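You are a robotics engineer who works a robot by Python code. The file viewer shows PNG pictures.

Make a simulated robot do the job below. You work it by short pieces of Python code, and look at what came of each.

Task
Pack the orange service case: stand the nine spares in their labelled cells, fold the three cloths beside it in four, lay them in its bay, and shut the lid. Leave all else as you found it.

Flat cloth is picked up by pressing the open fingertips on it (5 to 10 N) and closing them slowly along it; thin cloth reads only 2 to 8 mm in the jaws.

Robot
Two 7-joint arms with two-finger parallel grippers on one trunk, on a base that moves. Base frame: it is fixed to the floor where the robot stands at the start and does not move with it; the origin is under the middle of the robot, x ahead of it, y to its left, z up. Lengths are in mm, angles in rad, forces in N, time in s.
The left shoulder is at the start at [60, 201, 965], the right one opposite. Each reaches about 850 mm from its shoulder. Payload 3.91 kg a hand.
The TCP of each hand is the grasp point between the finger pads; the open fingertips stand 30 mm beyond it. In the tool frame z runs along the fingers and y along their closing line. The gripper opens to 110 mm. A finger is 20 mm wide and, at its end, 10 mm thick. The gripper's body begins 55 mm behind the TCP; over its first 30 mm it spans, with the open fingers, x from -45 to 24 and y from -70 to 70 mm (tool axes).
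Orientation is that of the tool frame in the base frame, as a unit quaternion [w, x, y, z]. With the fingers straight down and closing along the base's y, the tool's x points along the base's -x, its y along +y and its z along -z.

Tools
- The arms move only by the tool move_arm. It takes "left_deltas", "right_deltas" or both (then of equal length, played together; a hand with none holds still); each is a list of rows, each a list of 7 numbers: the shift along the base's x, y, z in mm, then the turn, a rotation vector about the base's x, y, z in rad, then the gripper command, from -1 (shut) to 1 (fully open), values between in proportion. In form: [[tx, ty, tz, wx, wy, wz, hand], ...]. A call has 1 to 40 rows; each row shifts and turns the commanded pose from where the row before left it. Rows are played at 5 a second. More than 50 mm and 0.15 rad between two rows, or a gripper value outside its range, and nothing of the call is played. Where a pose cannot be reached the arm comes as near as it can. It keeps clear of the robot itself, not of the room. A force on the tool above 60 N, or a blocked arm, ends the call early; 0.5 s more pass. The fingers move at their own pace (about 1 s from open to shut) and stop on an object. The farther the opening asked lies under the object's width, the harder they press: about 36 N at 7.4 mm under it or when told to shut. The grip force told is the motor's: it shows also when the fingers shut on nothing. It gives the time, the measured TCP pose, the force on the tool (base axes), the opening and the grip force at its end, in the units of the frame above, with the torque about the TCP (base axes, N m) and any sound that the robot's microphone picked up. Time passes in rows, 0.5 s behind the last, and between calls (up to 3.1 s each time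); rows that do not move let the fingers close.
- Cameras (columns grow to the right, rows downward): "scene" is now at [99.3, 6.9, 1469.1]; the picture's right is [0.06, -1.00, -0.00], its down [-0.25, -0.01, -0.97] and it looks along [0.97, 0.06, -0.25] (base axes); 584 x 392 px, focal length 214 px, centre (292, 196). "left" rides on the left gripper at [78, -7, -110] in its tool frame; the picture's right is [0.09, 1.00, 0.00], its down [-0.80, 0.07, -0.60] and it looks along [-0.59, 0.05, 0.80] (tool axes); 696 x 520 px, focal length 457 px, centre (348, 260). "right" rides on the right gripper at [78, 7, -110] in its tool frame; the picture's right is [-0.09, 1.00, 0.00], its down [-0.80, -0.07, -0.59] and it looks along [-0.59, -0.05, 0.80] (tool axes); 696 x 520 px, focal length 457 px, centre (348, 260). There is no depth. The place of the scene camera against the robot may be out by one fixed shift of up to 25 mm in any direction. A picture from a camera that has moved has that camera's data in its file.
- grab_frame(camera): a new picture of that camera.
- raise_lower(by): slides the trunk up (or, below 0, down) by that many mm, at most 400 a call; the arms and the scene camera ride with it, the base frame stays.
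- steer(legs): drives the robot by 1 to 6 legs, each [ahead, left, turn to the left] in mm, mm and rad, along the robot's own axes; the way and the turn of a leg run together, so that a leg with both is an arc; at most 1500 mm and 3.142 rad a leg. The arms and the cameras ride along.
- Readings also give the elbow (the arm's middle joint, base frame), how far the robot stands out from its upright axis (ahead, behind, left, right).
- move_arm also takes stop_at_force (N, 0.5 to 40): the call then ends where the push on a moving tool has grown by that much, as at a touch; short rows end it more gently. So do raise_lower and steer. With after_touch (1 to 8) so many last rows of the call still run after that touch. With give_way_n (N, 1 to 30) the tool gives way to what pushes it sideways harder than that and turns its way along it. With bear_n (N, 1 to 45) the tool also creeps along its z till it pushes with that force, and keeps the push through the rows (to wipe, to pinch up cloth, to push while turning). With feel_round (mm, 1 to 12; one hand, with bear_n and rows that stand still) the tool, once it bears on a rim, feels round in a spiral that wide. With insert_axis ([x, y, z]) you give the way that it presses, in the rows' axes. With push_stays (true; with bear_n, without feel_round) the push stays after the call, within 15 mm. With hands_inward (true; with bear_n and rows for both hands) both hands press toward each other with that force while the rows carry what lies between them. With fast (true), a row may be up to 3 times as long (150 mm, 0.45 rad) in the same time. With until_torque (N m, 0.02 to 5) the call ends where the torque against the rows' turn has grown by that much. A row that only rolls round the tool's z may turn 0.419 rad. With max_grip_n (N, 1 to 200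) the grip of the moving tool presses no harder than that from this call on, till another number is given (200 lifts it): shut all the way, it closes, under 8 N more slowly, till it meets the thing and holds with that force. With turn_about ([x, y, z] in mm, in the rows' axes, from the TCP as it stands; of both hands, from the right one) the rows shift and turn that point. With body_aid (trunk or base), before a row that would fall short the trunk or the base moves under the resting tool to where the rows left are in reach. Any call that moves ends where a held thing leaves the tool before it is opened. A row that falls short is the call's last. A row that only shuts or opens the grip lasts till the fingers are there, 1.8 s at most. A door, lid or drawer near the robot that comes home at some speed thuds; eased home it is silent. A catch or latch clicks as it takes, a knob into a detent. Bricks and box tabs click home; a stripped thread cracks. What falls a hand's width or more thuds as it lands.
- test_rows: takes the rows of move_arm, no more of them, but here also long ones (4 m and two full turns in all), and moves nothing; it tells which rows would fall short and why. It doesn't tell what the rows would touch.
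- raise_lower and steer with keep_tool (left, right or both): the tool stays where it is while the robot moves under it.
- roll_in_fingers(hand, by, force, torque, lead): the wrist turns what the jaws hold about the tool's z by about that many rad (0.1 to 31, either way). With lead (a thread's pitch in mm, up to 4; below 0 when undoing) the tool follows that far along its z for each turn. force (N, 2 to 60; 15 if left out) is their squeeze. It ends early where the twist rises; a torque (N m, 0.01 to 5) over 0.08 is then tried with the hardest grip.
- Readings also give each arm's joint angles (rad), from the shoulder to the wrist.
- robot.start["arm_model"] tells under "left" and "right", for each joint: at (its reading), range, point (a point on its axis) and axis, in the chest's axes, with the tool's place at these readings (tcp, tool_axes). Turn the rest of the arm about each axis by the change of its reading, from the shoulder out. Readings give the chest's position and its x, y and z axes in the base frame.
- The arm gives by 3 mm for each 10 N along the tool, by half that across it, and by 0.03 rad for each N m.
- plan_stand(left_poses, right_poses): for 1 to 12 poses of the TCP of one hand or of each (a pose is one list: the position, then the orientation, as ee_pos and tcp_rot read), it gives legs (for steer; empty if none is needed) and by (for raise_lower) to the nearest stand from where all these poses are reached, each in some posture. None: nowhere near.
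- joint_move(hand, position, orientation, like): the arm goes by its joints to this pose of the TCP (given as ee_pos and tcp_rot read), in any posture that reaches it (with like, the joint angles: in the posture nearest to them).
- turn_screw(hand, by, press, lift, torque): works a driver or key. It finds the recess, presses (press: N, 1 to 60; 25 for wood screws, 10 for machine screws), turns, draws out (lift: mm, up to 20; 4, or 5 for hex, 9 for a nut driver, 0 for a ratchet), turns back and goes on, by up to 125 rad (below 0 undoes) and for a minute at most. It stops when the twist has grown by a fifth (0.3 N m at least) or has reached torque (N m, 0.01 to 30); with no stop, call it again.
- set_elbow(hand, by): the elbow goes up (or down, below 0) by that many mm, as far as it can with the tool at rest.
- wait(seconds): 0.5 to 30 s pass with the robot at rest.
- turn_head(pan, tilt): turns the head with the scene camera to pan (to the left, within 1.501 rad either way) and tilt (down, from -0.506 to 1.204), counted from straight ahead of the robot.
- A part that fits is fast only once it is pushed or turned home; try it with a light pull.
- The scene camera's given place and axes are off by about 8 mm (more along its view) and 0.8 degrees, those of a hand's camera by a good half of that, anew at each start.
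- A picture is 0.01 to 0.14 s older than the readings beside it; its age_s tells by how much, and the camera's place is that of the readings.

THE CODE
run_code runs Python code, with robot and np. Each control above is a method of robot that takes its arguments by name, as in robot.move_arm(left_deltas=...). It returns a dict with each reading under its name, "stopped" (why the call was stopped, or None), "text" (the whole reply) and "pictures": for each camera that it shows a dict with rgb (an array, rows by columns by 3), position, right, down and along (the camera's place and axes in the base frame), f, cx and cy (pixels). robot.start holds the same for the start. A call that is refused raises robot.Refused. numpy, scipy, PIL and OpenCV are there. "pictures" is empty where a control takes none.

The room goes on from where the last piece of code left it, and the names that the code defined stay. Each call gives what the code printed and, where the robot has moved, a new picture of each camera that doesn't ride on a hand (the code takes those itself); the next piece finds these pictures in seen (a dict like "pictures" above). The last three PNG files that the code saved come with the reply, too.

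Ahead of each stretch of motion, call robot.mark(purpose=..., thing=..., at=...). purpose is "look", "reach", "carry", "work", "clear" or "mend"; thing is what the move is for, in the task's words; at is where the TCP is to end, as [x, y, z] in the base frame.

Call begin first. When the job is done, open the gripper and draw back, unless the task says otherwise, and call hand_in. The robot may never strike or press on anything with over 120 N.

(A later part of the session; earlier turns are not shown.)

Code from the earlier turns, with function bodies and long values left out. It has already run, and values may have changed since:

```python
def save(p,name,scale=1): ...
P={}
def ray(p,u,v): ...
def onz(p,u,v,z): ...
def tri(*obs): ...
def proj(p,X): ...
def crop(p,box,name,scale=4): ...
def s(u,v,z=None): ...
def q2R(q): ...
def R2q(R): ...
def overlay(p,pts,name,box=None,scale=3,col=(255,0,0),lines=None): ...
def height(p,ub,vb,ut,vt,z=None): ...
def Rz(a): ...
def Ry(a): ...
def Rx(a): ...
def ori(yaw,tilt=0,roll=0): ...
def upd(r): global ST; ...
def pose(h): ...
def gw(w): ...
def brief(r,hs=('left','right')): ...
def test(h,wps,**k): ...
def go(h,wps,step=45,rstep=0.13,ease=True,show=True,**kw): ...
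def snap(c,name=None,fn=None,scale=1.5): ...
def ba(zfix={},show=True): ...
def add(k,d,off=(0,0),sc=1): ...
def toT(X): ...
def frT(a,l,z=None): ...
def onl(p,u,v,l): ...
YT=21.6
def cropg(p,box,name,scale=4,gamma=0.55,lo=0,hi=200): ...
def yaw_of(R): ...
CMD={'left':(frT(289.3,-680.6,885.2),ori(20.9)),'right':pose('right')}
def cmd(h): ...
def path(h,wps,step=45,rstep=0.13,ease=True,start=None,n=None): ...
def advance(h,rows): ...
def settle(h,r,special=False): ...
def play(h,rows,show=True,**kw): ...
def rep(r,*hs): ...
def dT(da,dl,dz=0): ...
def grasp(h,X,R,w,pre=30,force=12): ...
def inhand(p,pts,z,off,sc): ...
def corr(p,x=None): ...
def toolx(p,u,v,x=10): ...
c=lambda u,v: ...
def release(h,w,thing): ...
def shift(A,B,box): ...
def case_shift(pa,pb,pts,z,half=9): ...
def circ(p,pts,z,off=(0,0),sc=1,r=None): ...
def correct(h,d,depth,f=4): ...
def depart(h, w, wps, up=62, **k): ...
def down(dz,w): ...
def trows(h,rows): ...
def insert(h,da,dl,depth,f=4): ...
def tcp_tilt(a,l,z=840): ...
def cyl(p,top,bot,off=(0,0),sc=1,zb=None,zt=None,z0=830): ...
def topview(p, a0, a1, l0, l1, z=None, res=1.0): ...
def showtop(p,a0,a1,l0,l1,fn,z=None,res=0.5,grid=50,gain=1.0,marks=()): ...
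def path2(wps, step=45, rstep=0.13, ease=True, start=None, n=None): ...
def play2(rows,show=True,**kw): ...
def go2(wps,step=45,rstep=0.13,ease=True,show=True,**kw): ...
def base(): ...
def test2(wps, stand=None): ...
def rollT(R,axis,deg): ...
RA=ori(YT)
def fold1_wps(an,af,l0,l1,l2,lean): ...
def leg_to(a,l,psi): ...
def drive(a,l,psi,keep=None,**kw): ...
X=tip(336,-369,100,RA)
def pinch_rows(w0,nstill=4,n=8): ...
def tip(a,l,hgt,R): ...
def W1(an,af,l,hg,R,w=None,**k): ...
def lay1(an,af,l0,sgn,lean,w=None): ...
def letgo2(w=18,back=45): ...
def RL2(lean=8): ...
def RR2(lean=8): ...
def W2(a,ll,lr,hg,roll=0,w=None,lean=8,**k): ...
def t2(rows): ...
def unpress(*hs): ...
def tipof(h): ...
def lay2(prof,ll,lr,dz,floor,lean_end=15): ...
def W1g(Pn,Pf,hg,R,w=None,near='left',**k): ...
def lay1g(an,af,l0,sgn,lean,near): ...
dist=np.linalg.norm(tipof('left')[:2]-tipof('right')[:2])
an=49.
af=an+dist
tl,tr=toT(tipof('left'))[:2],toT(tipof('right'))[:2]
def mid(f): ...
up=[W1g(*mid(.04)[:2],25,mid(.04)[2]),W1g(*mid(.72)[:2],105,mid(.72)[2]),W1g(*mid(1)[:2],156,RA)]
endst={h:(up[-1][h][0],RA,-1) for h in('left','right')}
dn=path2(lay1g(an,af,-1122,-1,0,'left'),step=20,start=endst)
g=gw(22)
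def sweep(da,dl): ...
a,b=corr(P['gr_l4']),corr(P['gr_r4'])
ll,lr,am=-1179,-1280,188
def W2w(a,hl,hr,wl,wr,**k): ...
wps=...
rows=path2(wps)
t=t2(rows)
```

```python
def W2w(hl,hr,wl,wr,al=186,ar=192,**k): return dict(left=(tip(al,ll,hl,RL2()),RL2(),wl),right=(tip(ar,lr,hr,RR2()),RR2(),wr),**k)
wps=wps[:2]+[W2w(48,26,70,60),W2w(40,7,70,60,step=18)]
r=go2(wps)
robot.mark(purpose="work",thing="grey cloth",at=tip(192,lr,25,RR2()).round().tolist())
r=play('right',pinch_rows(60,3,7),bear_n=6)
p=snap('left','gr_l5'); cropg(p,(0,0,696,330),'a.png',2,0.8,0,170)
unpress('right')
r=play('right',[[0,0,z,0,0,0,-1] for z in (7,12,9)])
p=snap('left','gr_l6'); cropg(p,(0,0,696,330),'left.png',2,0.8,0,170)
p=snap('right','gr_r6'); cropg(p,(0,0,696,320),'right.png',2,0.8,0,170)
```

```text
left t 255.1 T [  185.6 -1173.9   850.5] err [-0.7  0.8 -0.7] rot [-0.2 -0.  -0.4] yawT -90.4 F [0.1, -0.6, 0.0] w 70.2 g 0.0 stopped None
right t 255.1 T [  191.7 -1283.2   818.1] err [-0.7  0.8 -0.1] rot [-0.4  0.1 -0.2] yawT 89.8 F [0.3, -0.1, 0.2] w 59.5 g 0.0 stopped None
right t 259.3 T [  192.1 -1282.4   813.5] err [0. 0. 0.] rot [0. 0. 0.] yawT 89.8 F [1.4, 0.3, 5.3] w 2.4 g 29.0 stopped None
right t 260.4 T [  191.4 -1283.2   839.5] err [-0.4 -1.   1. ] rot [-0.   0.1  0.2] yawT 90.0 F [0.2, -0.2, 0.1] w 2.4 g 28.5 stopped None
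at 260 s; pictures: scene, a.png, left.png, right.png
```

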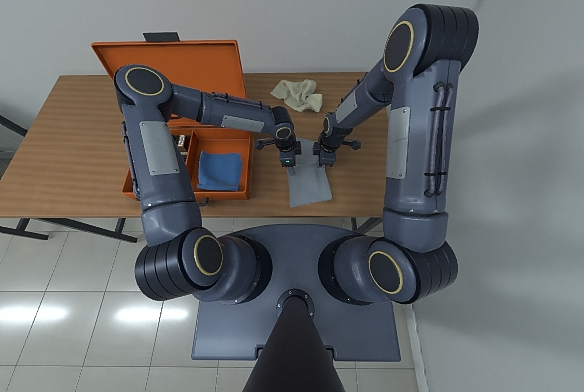

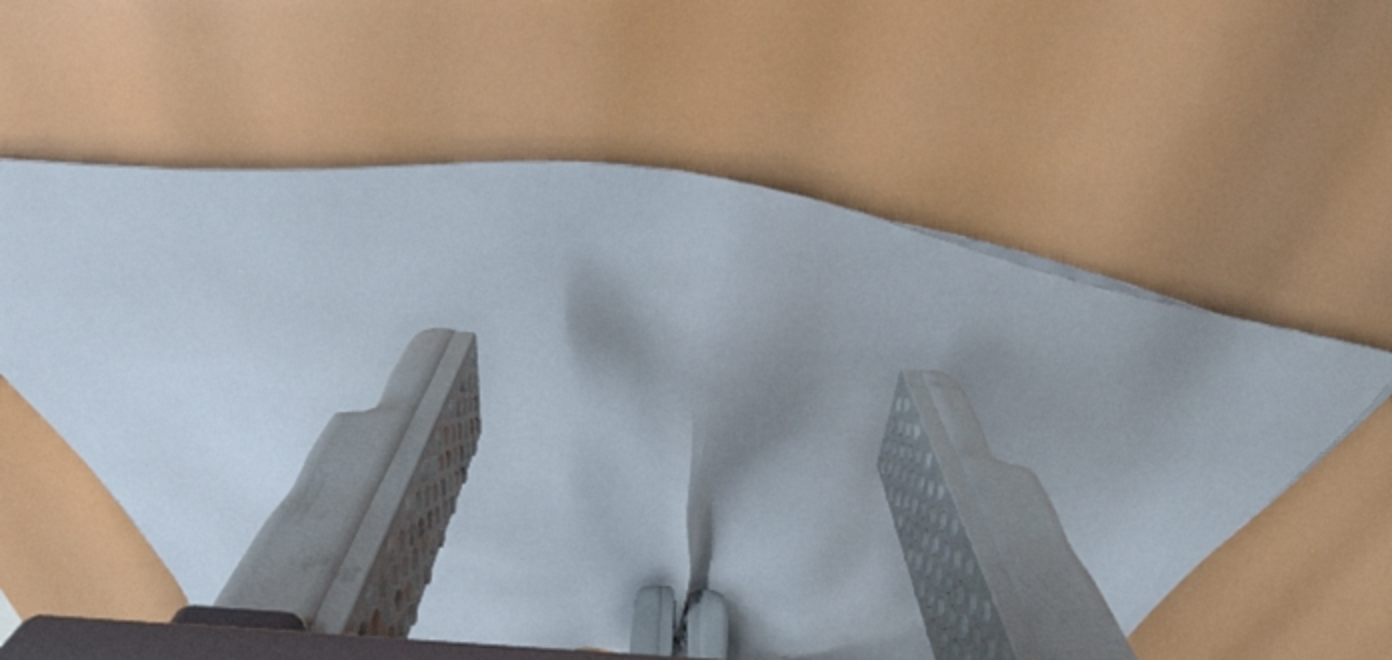

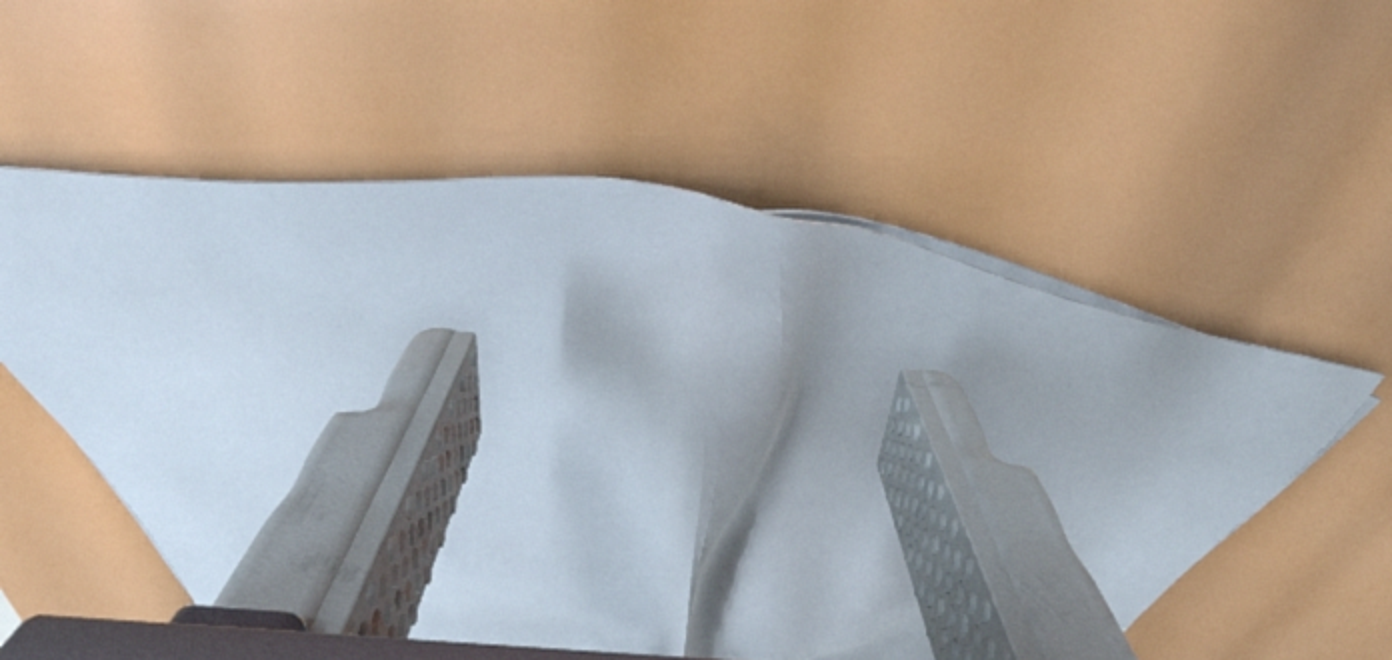

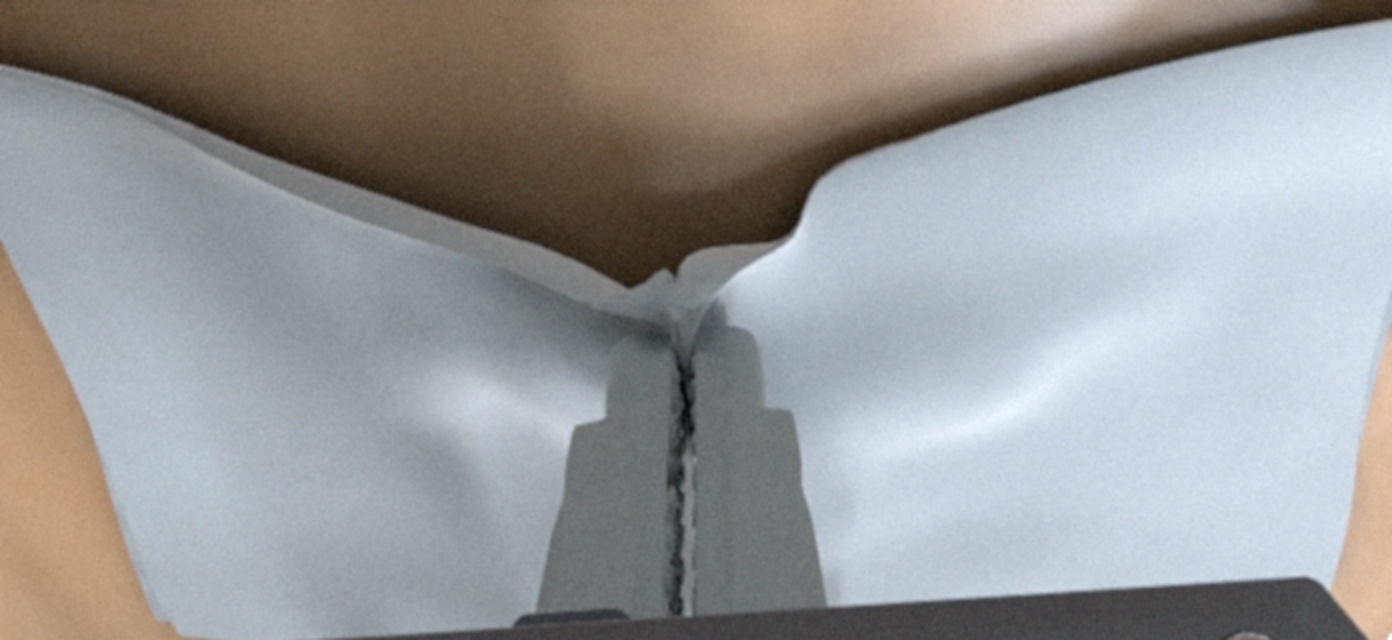

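```python
pr_,_=cmd('right')
r=go2([dict(left=(tip(191,-1177,18,RL2()),RL2(),80),right=(pr_+[0,0,8],)),dict(left=(tip(191,-1177,7,RL2()),),right=(pr_+[0,0,10],))],step=14)
rows=[[0,0,0,0,0,0,gw(80)]]*3+[[0,0,0,0,0,0,gw(w)] for w in (73,65,56,46,36,26,18)]
r=play('left',rows,bear_n=5)
p=snap('left','gr_l7'); cropg(p,(0,0,696,330),'left.png',2,0.8,0,170)
p=snap('right','gr_r7'); cropg(p,(0,0,696,320),'right.png',2,0.8,0,170)
p=snap('scene','s17'); showtop(p,-20,400,-1400,-1080,'a.png',res=0.45,gain=1.3)
```

```text
left t 261.6 T [  191.5 -1171.5   817.8] err [-0.   1.5 -0.4] rot [-0.3  0.1 -0.2] yawT -90.2 F [-0.1, -0.4, 0.1] w 80.2 g 0.1 stopped None
right t 261.6 T [  191.  -1282.9   849. ] err [-0.8 -0.9  0.5] rot [-0.   0.1  0.2] yawT 90.0 F [0.3, -0.2, 0.0] w 2.4 g 28.6 stopped None
left t 265.7 T [  190.5 -1172.9   813. ] err [0. 0. 0.] rot [0. 0. 0.] yawT -90.2 F [-0.5, -0.3, 4.5] w 16.2 g 0.7 stopped None
at 266 s; pictures: scene, left.png, right.png, a.png
```

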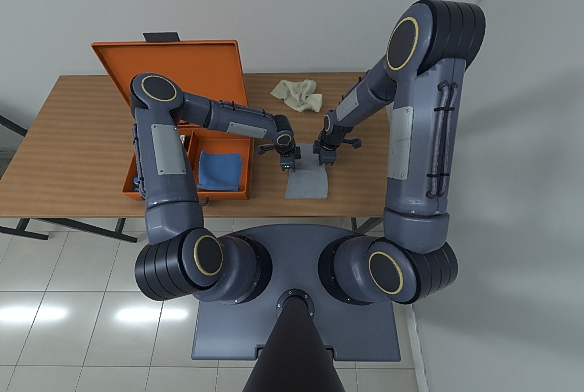

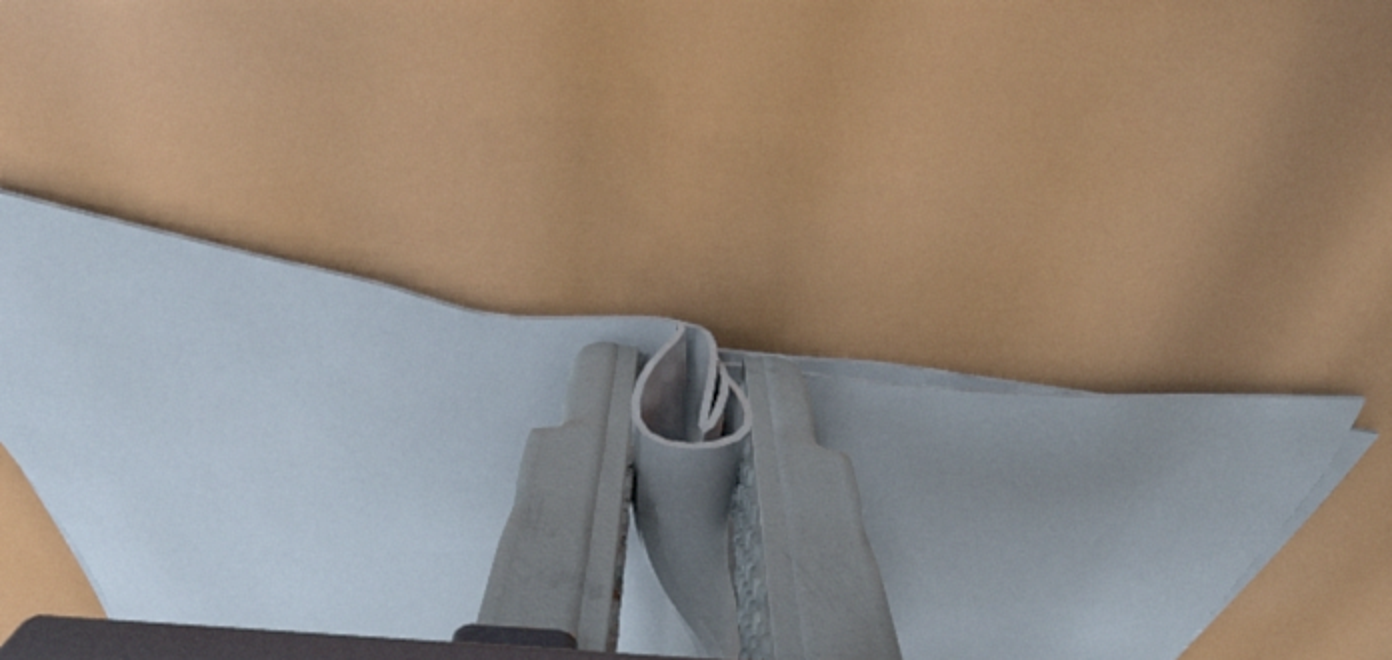

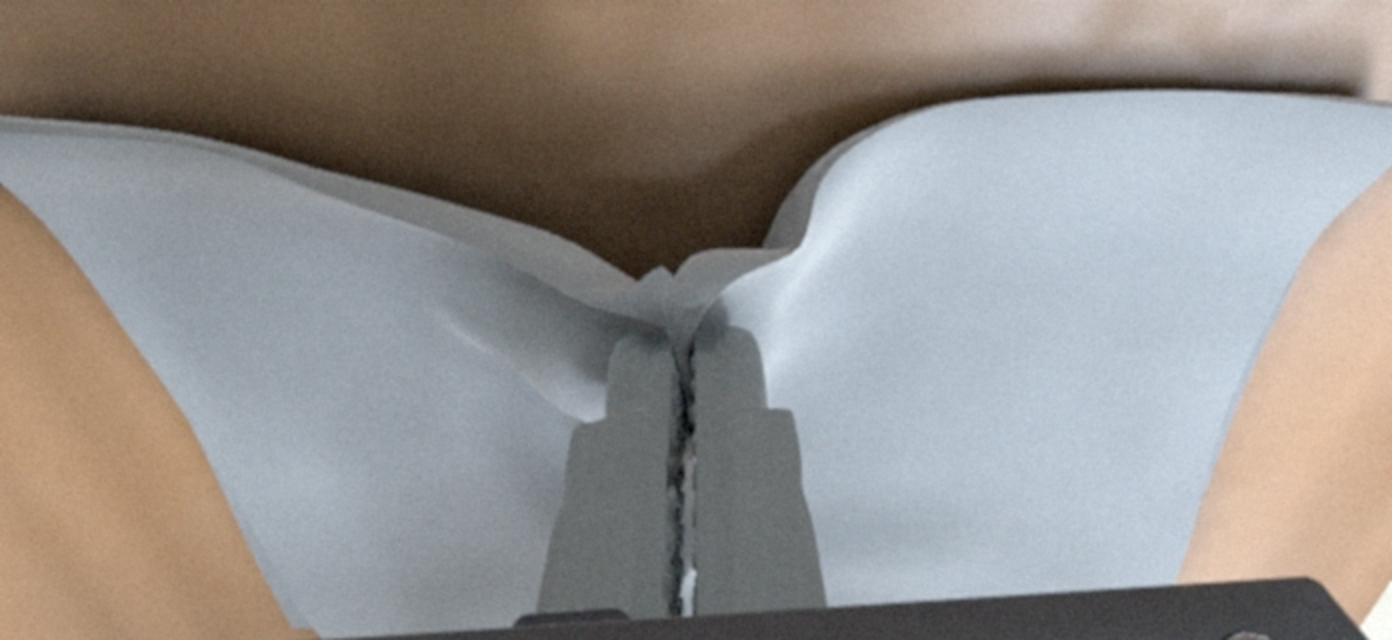

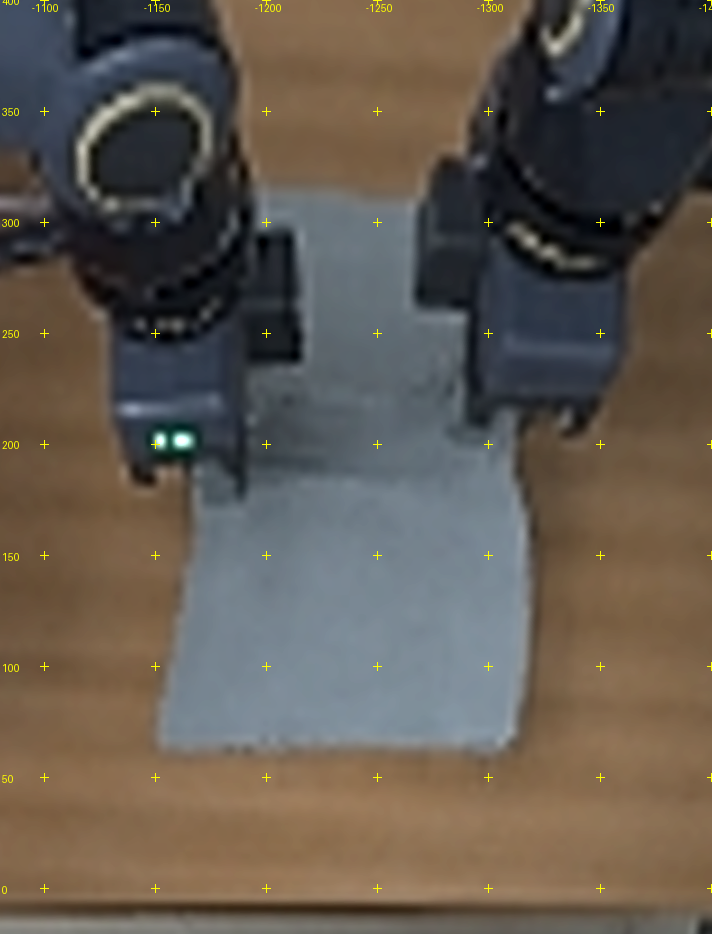

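```python
CMD['left']=(CMD['left'][0]-[0,0,1.5],CMD['left'][1])
r=play('left',[[*dT(0,-2,5),0,0,0,gw(18)],[0,0,3,0,0,0,gw(18)],[0,0,0,0,0,0,gw(9)],[0,0,0,0,0,0,-1]])
p=snap('left','gr_l8'); cropg(p,(0,0,696,330),'a.png',2,0.8,0,170)
if r['left_gripper_width']>3.5:
    robot.mark(purpose="carry",thing="grey cloth",at=frT(140,-945,835).round().tolist())
    tl,tr=toT(tipof('left')),toT(tipof('right')); print(tl,tr)
    sp=tl[1]-tr[1]
    def W2h(a,l_,sp,hl,hr,**k): return dict(left=(tip(a,l_,hl,RL2()),RL2()),right=(tip(a,l_-sp,hr,RR2()),RR2()),**k)
    wps=[W2h(191,tl[1],sp,50,55,step=16),W2h(191,tl[1],sp,130,130,step=22),W2h(215,tl[1],sp,228,228,step=30)]
    rows=path2(wps); t=t2(rows); print(len(rows['left']),t)
    if 'every row' in t:
        r=play2(rows)
        p=snap('right','gr_r9'); cropg(p,(0,0,696,320),'right.png',2,0.8,0,170)
        p=snap('left','gr_l9'); cropg(p,(0,0,696,330),'left.png',2,0.8,0,170)
        p=snap('scene','s18'); crop(p,(240,70,400,220),'b.png',6)
```

```text
left t 268.1 T [  190.6 -1174.5   819. ] err [-0.   0.5 -0.5] rot [ 0.  -0.2  0. ] yawT -90.2 F [0.1, -0.3, 0.2] w 9.1 g 35.7 stopped None
[  190.4 -1179.2   789.8] [  192.3 -1278.2   818.8]
11 every row is in reach
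left t 271.3 T [  215.2 -1175.   1038.3] err [ 0.1  0.1 -0.9] rot [ 0.3 -0.1  0.2] yawT -89.8 F [0.0, -0.1, -0.5] w 9.1 g 35.4 stopped None
right t 271.3 T [  214.2 -1282.8  1039.3] err [-0.6 -0.7  0.1] rot [-0.1  0.4  0.4] yawT 90.4 F [0.3, -0.2, 0.0] w 2.4 g 28.8 stopped None
at 272 s; pictures: scene, right.png, left.png, b.png
```

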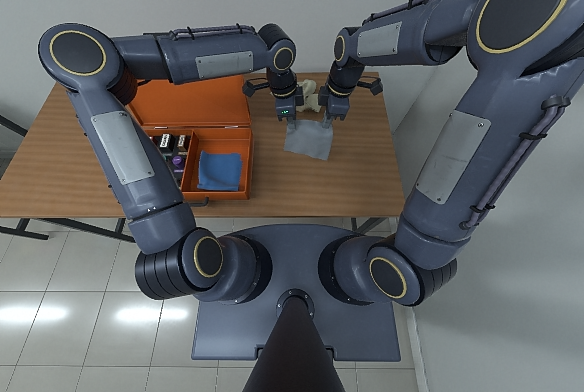

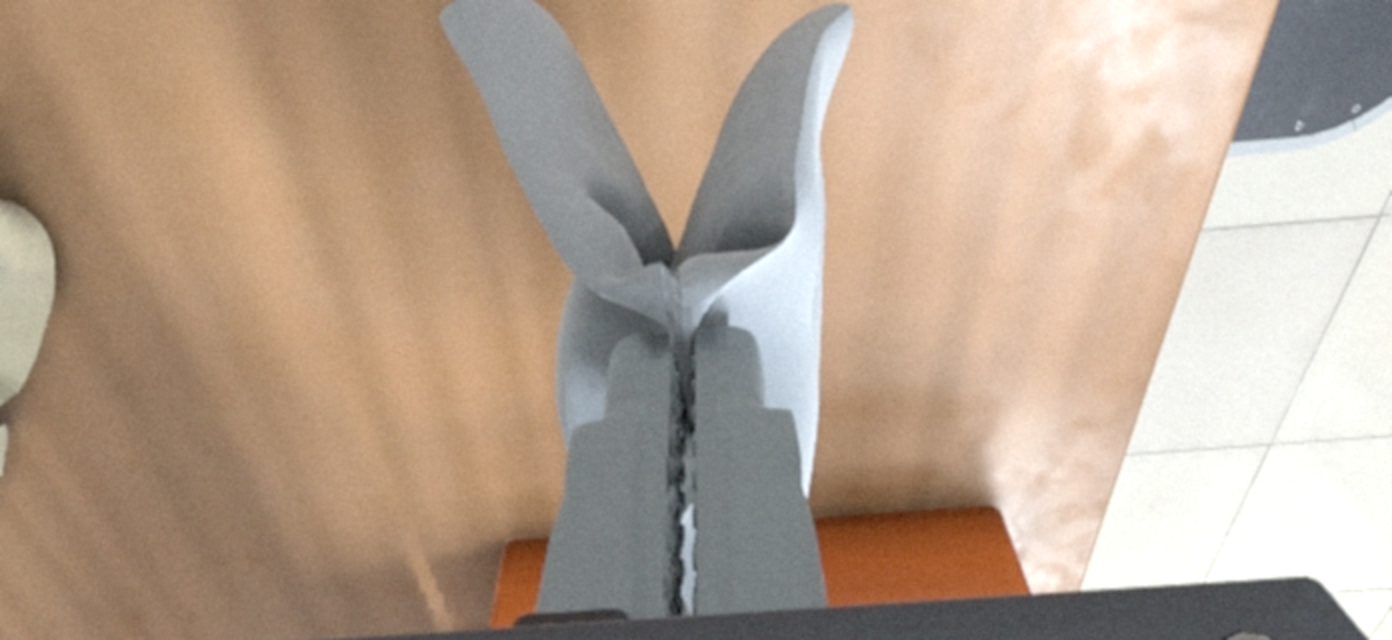

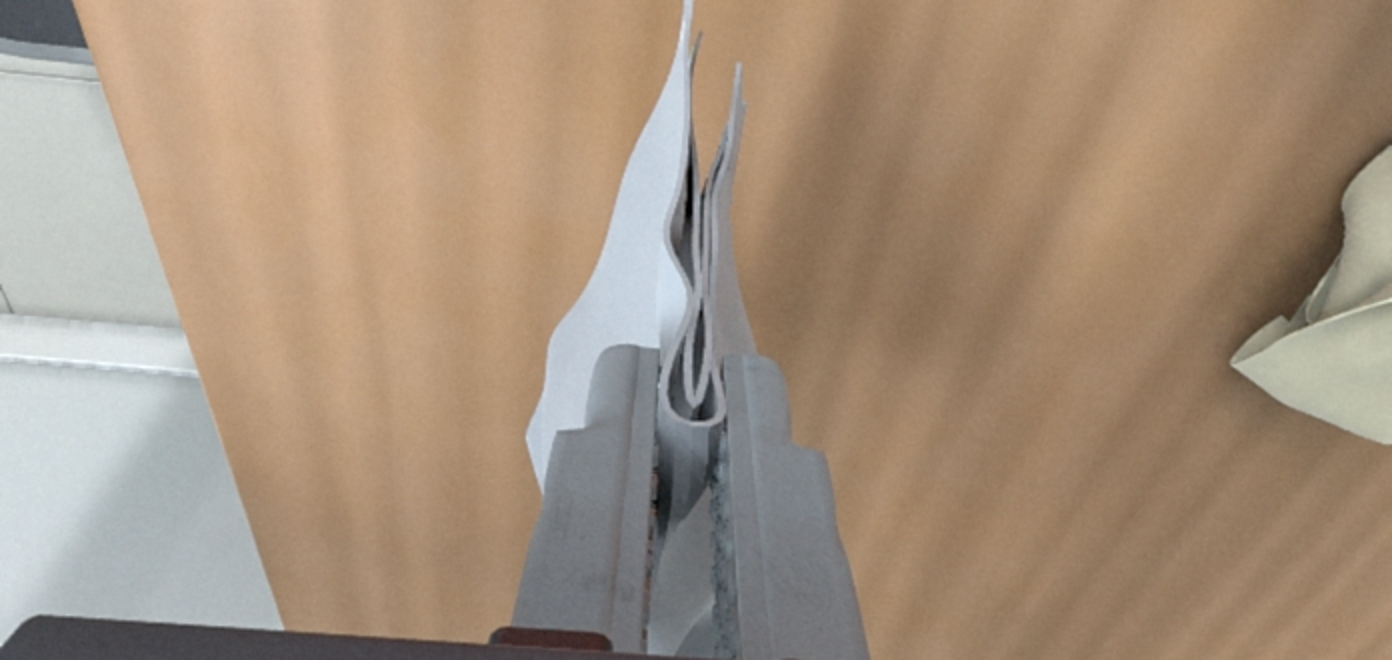

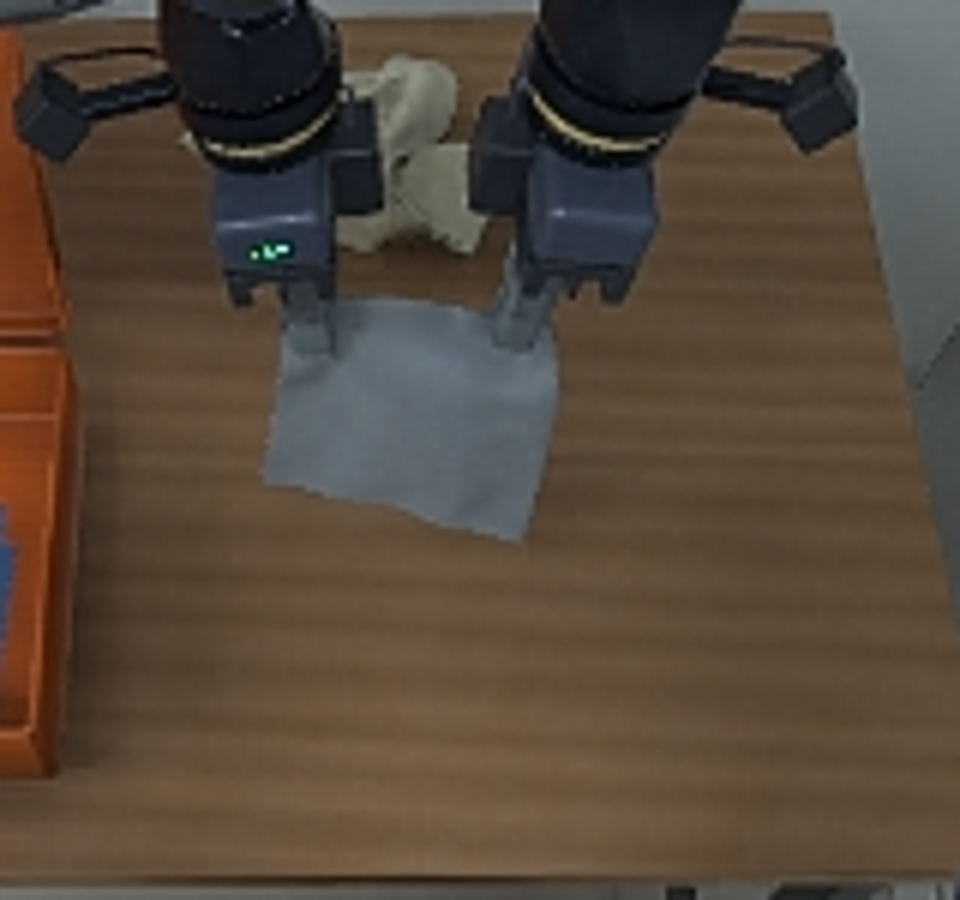

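```python
import inspect
snap('scene','s20','s20.png',2)
```

```text
at 273 s; pictures: s20.png
```

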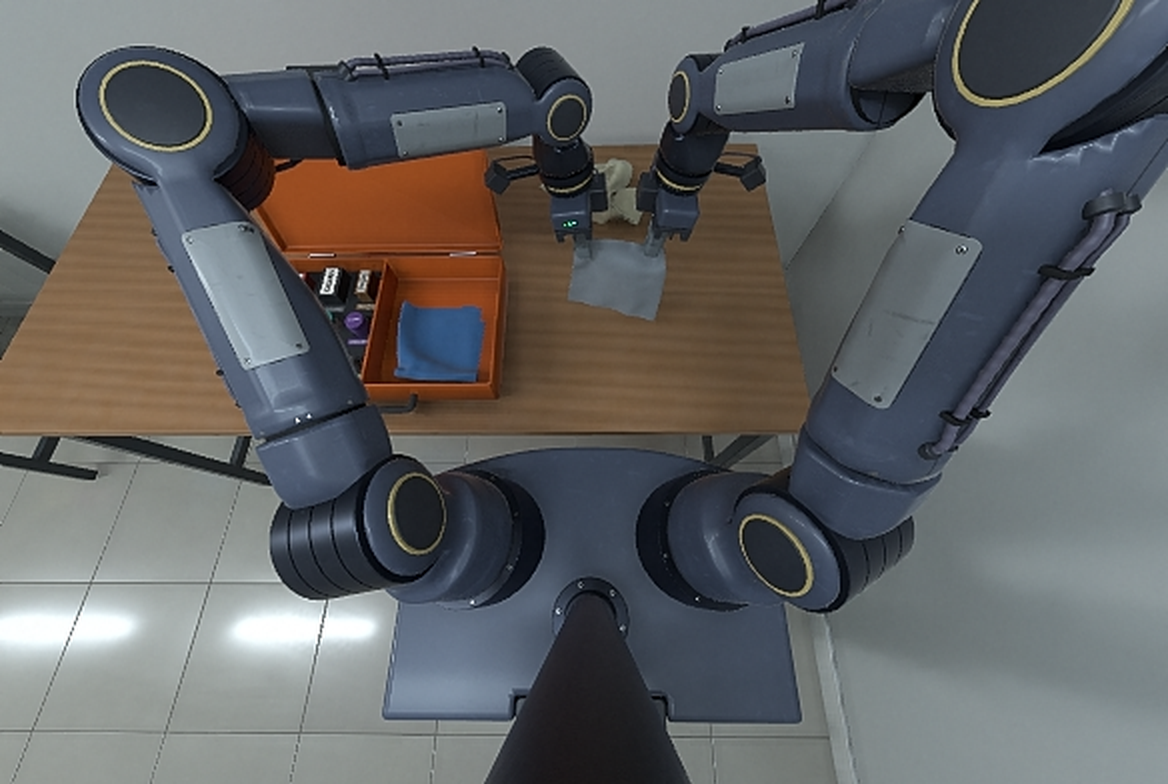

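```python
robot.mark(purpose='carry',thing='grey cloth',at=list(map(float,frT(215,-850,1038))))
r=drive(-258,-862,0)
print([toT(tipof(h)) for h in('left','right')])
snap('scene','s21','s21.png',2); snap('left','gr_l10','gl.png',1.3); snap('right','gr_r10','gr.png',1.3)
```

```text
leg [1.0430e+00 3.2526e+02 6.0000e-03] now [-260.  -861.8] 0.0 chest z 1138.0 [530.0, 290.0, 390.0, 290.0]
left t 275.2 T [ 216.5 -848.8 1038.5] err [0. 0. 0.] rot [0. 0. 0.] yawT -89.5 F [0.0, -0.2, -0.4] w 9.1 g 35.7 stopped None
right t 275.2 T [ 216.1 -956.6 1039. ] err [0. 0. 0.] rot [0. 0. 0.] yawT 90.6 F [0.0, -0.1, 0.3] w 2.4 g 28.1 stopped None
[array([ 216.6, -853. , 1008.8]), array([ 215.8, -952.6, 1009.3])]
at 276 s; pictures: scene, s21.png, gl.png, gr.png
```

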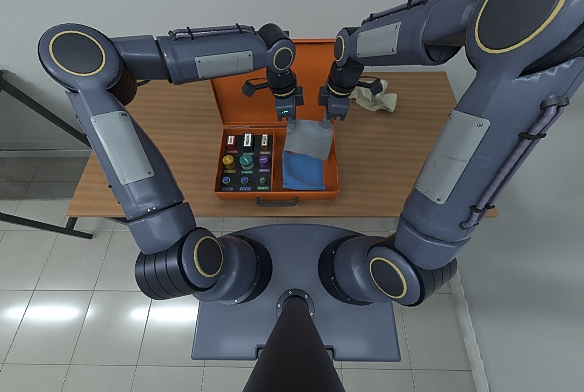

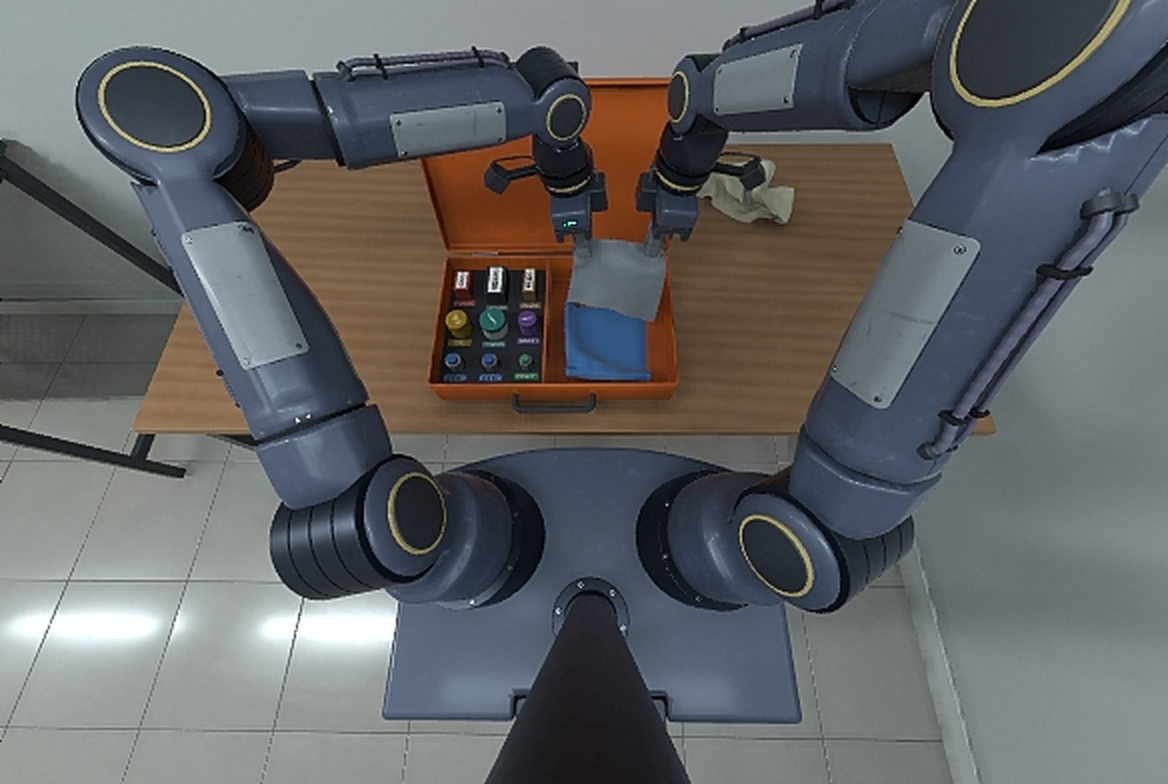

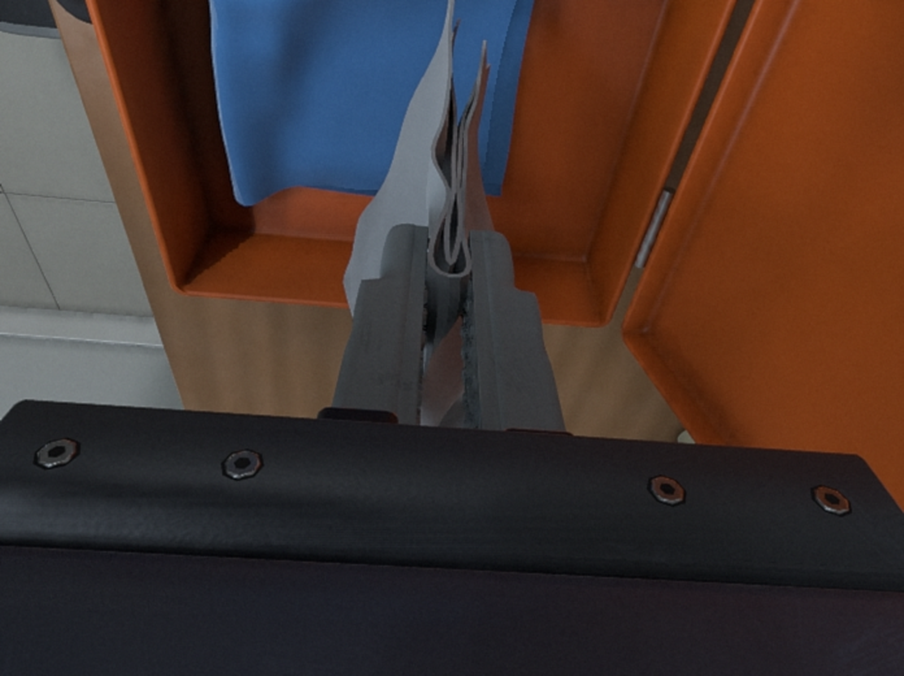

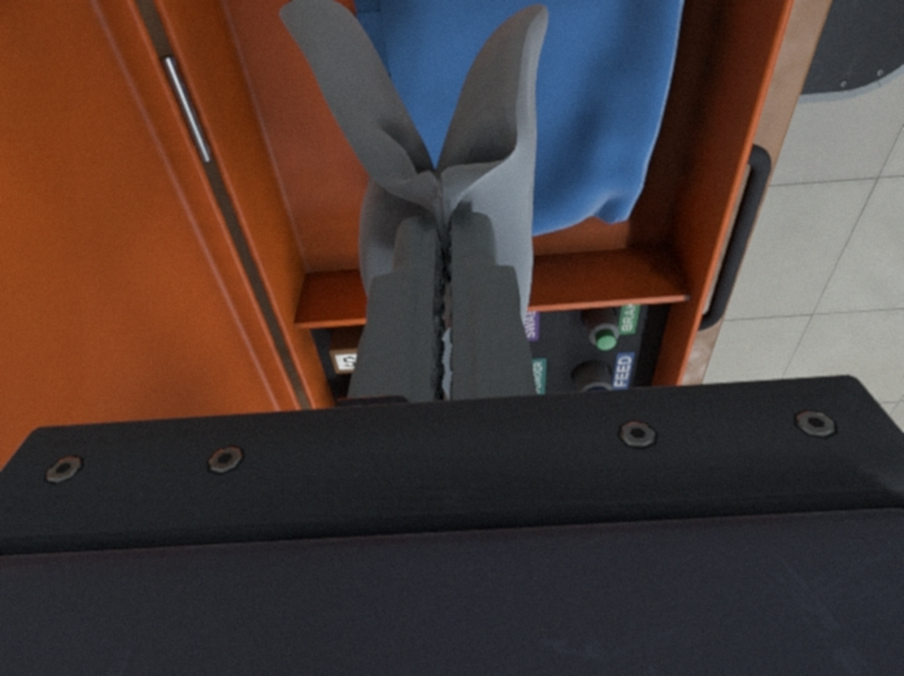

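```python
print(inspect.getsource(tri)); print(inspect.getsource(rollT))
cropg(P['s21'],(270,105,345,175),'c1.png',10,1.0,0,255)
X=tri([(P['s21'],655/2,320/2),(P['gr_r10'],545/1.3,8/1.3)]) if len(inspect.signature(tri).parameters)==1 else None
print(X)
```

```text
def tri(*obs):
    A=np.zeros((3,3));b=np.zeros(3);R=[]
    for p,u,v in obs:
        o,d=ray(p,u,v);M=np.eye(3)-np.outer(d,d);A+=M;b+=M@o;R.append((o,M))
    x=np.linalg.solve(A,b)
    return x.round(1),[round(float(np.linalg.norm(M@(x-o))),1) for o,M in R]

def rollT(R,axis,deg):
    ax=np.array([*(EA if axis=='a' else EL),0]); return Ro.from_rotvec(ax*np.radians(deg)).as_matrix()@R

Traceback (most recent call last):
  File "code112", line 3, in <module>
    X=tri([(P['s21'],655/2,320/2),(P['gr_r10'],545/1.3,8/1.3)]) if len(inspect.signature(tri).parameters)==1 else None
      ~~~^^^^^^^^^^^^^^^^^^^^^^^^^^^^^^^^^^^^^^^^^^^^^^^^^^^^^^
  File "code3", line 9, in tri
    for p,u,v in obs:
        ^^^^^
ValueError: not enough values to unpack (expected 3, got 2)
at 276 s; pictures: c1.png
```

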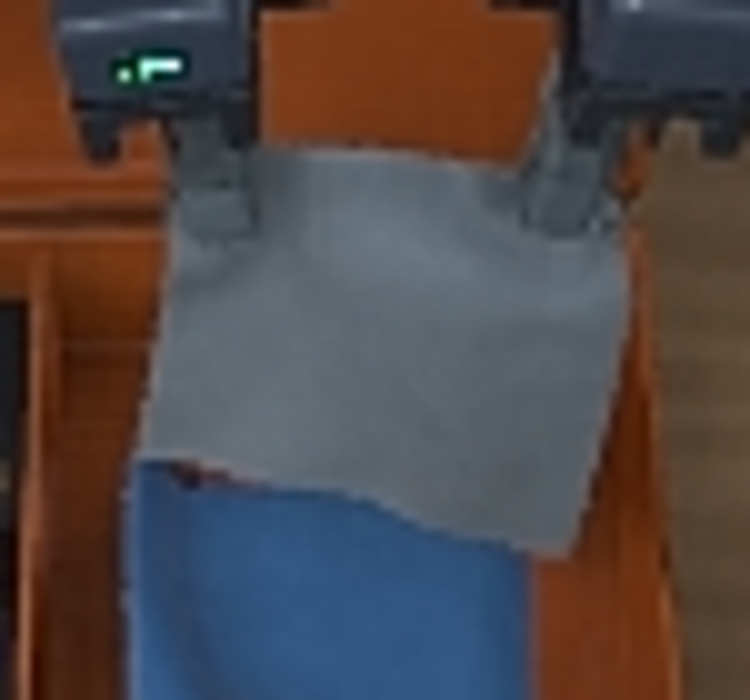

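```python
X,e=tri((P['s21'],270+570/10,105+555/10),(P['gr_r10'],545/1.3,8/1.3)); print('near right',toT(X),e)
X,e=tri((P['s21'],270+137/10,105+458/10),(P['gr_l10'],451/1.3,-10/1.3)); print('near left',toT(X),e)
for zz in (870,885,900): print(zz,toT(onz(P['gr_r10'],287/1.3,12/1.3,zz)))
def layp(prof,ll,lr):
    out=[]
    for a,hg,lean in prof:
        A,B=rollT(RL2(),'l',-lean),rollT(RR2(),'l',-lean)
        out.append(dict(left=(tip(a,ll,hg,A),A),right=(tip(a,lr,hg,B),B)))
    return out
print(toT(frT(0,0,0)+100*rollT(RL2(),'l',-15)[:,2]))
prof=[(262,212,6),(277,178,10),(274,150,10),(250,128,10),(210,100,11),(168,64,13),(136,38,15),(122,30,15)]
wp=layp(prof,-852,-951.5)
rows=path2(wp,20); t2(rows); print(len(rows['left']))
```

```text
near right [ 173.3 -980.8  886.1] [3.5, 3.5]
near left [ 214.5 -826.3  876.4] [5.1, 5.1]
870 [ 278.2 -980.5  870. ]
885 [ 274.4 -984.3  885. ]
900 [ 270.6 -988.2  900. ]
[ 25.6 -13.9 -95.7]
17
at 276 s; pictures: scene
```

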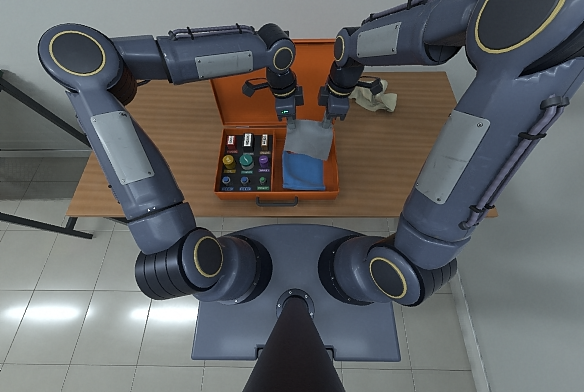

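```python
prof=[(250,208,3),(262,178,6),(280,152,9),(276,136,10),(248,118,10),(208,94,11),(166,62,13),(136,38,15),(121,30,15)]
wp=layp(prof,-852,-951.5)
rows=path2(wp,20); print(t2(rows),len(rows['left']))
robot.mark(purpose='carry',thing='grey cloth',at=list(map(float,wp[-1]['left'][0])))
r=play2(rows)
snap('scene','s22','s22.png',2); snap('left','gr_l11','gl.png',1.3); snap('right','gr_r11','gr.png',1.3)
```

```text
every row is in reach 17
left t 280.0 T [ 113.  -848.   840.7] err [-0.3 -0.3  0.5] rot [ 0.1  0.1 -0. ] yawT -90.1 F [0.2, -0.2, -0.2] w 9.3 g 36.3 stopped None
right t 280.0 T [ 113.3 -956.   840.4] err [ 0.1 -0.2  0.2] rot [-0.1 -0.2 -0. ] yawT 90.0 F [0.4, -0.2, 0.6] w 2.4 g 29.0 stopped None
at 280 s; pictures: scene, s22.png, gl.png, gr.png
```

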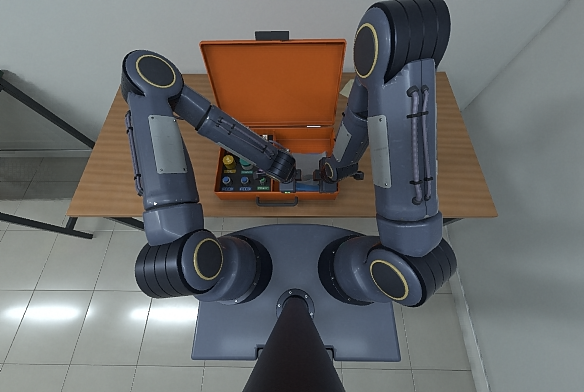

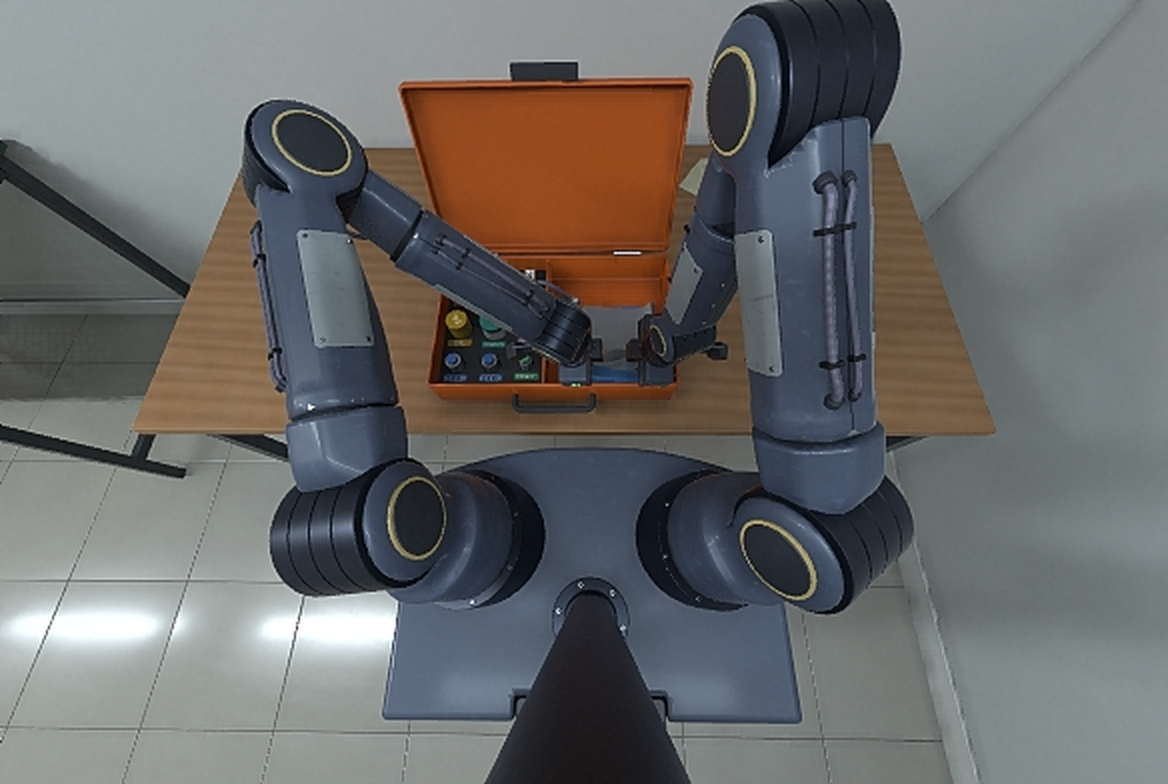

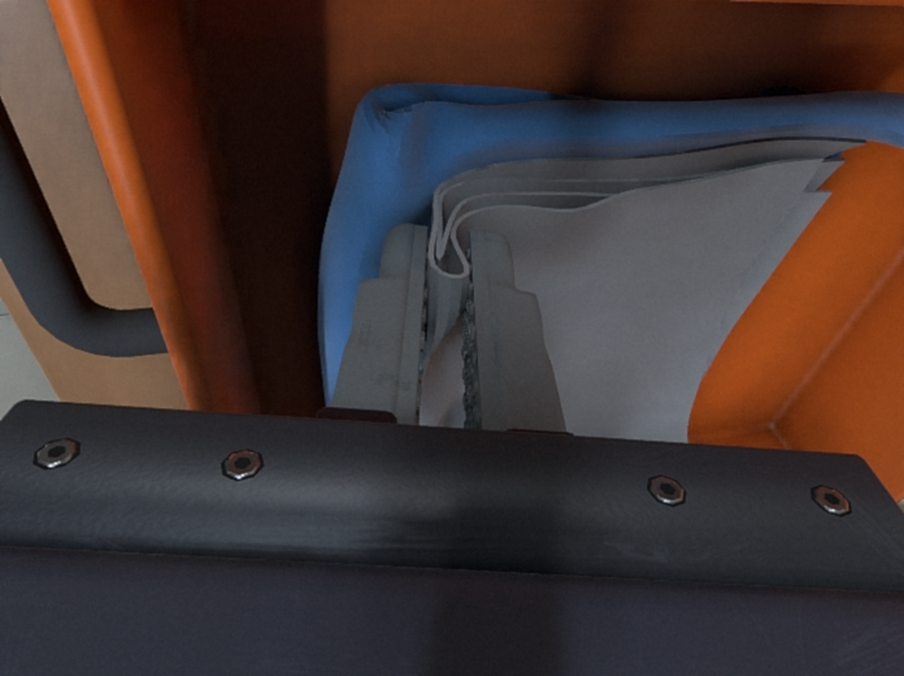

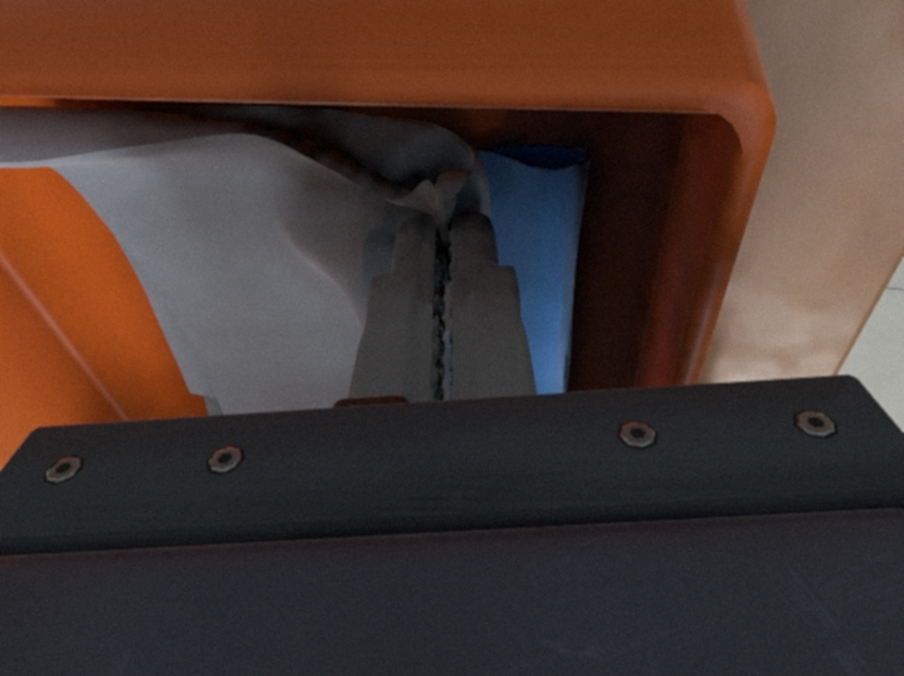

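```python
def lp(a,hg,lean,w,ll=-852,lr=-951.5,**k):
    A,B=rollT(RL2(),'l',-lean),rollT(RR2(),'l',-lean)
    return dict(left=(tip(a,ll,hg,A),A,w),right=(tip(a,lr,hg,B),B,w),**k)
g=gw(22)
rows0=[[0,0,0,0,0,0,g]]*2
wp=[lp(113,34,14,22,step=8),lp(105,46,12,22,step=10),lp(98,70,10,22,step=16),lp(110,120,6,26,-845,-960,step=35),lp(150,190,0,40,-800,-1010,step=45)]
st={h:(*cmd(h),g) for h in('left','right')}
rows=path2(wp,start=st,ease=False)
rows={h:rows0+rows[h] for h in rows}
print(t2(rows),len(rows['left']))
robot.mark(purpose='clear',thing='grey cloth',at=list(map(float,wp[-1]['left'][0])))
r=play2(rows)
snap('scene','s23','s23.png',2); snap('left','gr_l12','gl.png',1.3); snap('right','gr_r12','gr.png',1.3)
```

```text
every row is in reach 10
left t 287.6 T [ 149.6 -796.5 1002. ] err [-0.1 -0.8  0.8] rot [-0.1  0.  -0. ] yawT -90.0 F [-0.4, 0.0, -0.2] w 40.3 g 0.1 stopped None
right t 287.6 T [  149.8 -1014.8  1002. ] err [ 0.1 -0.7  0.8] rot [ 0.1  0.1 -0. ] yawT 90.0 F [0.0, -0.1, -0.1] w 40.3 g 0.0 stopped None
at 288 s; pictures: scene, s23.png, gl.png, gr.png
```

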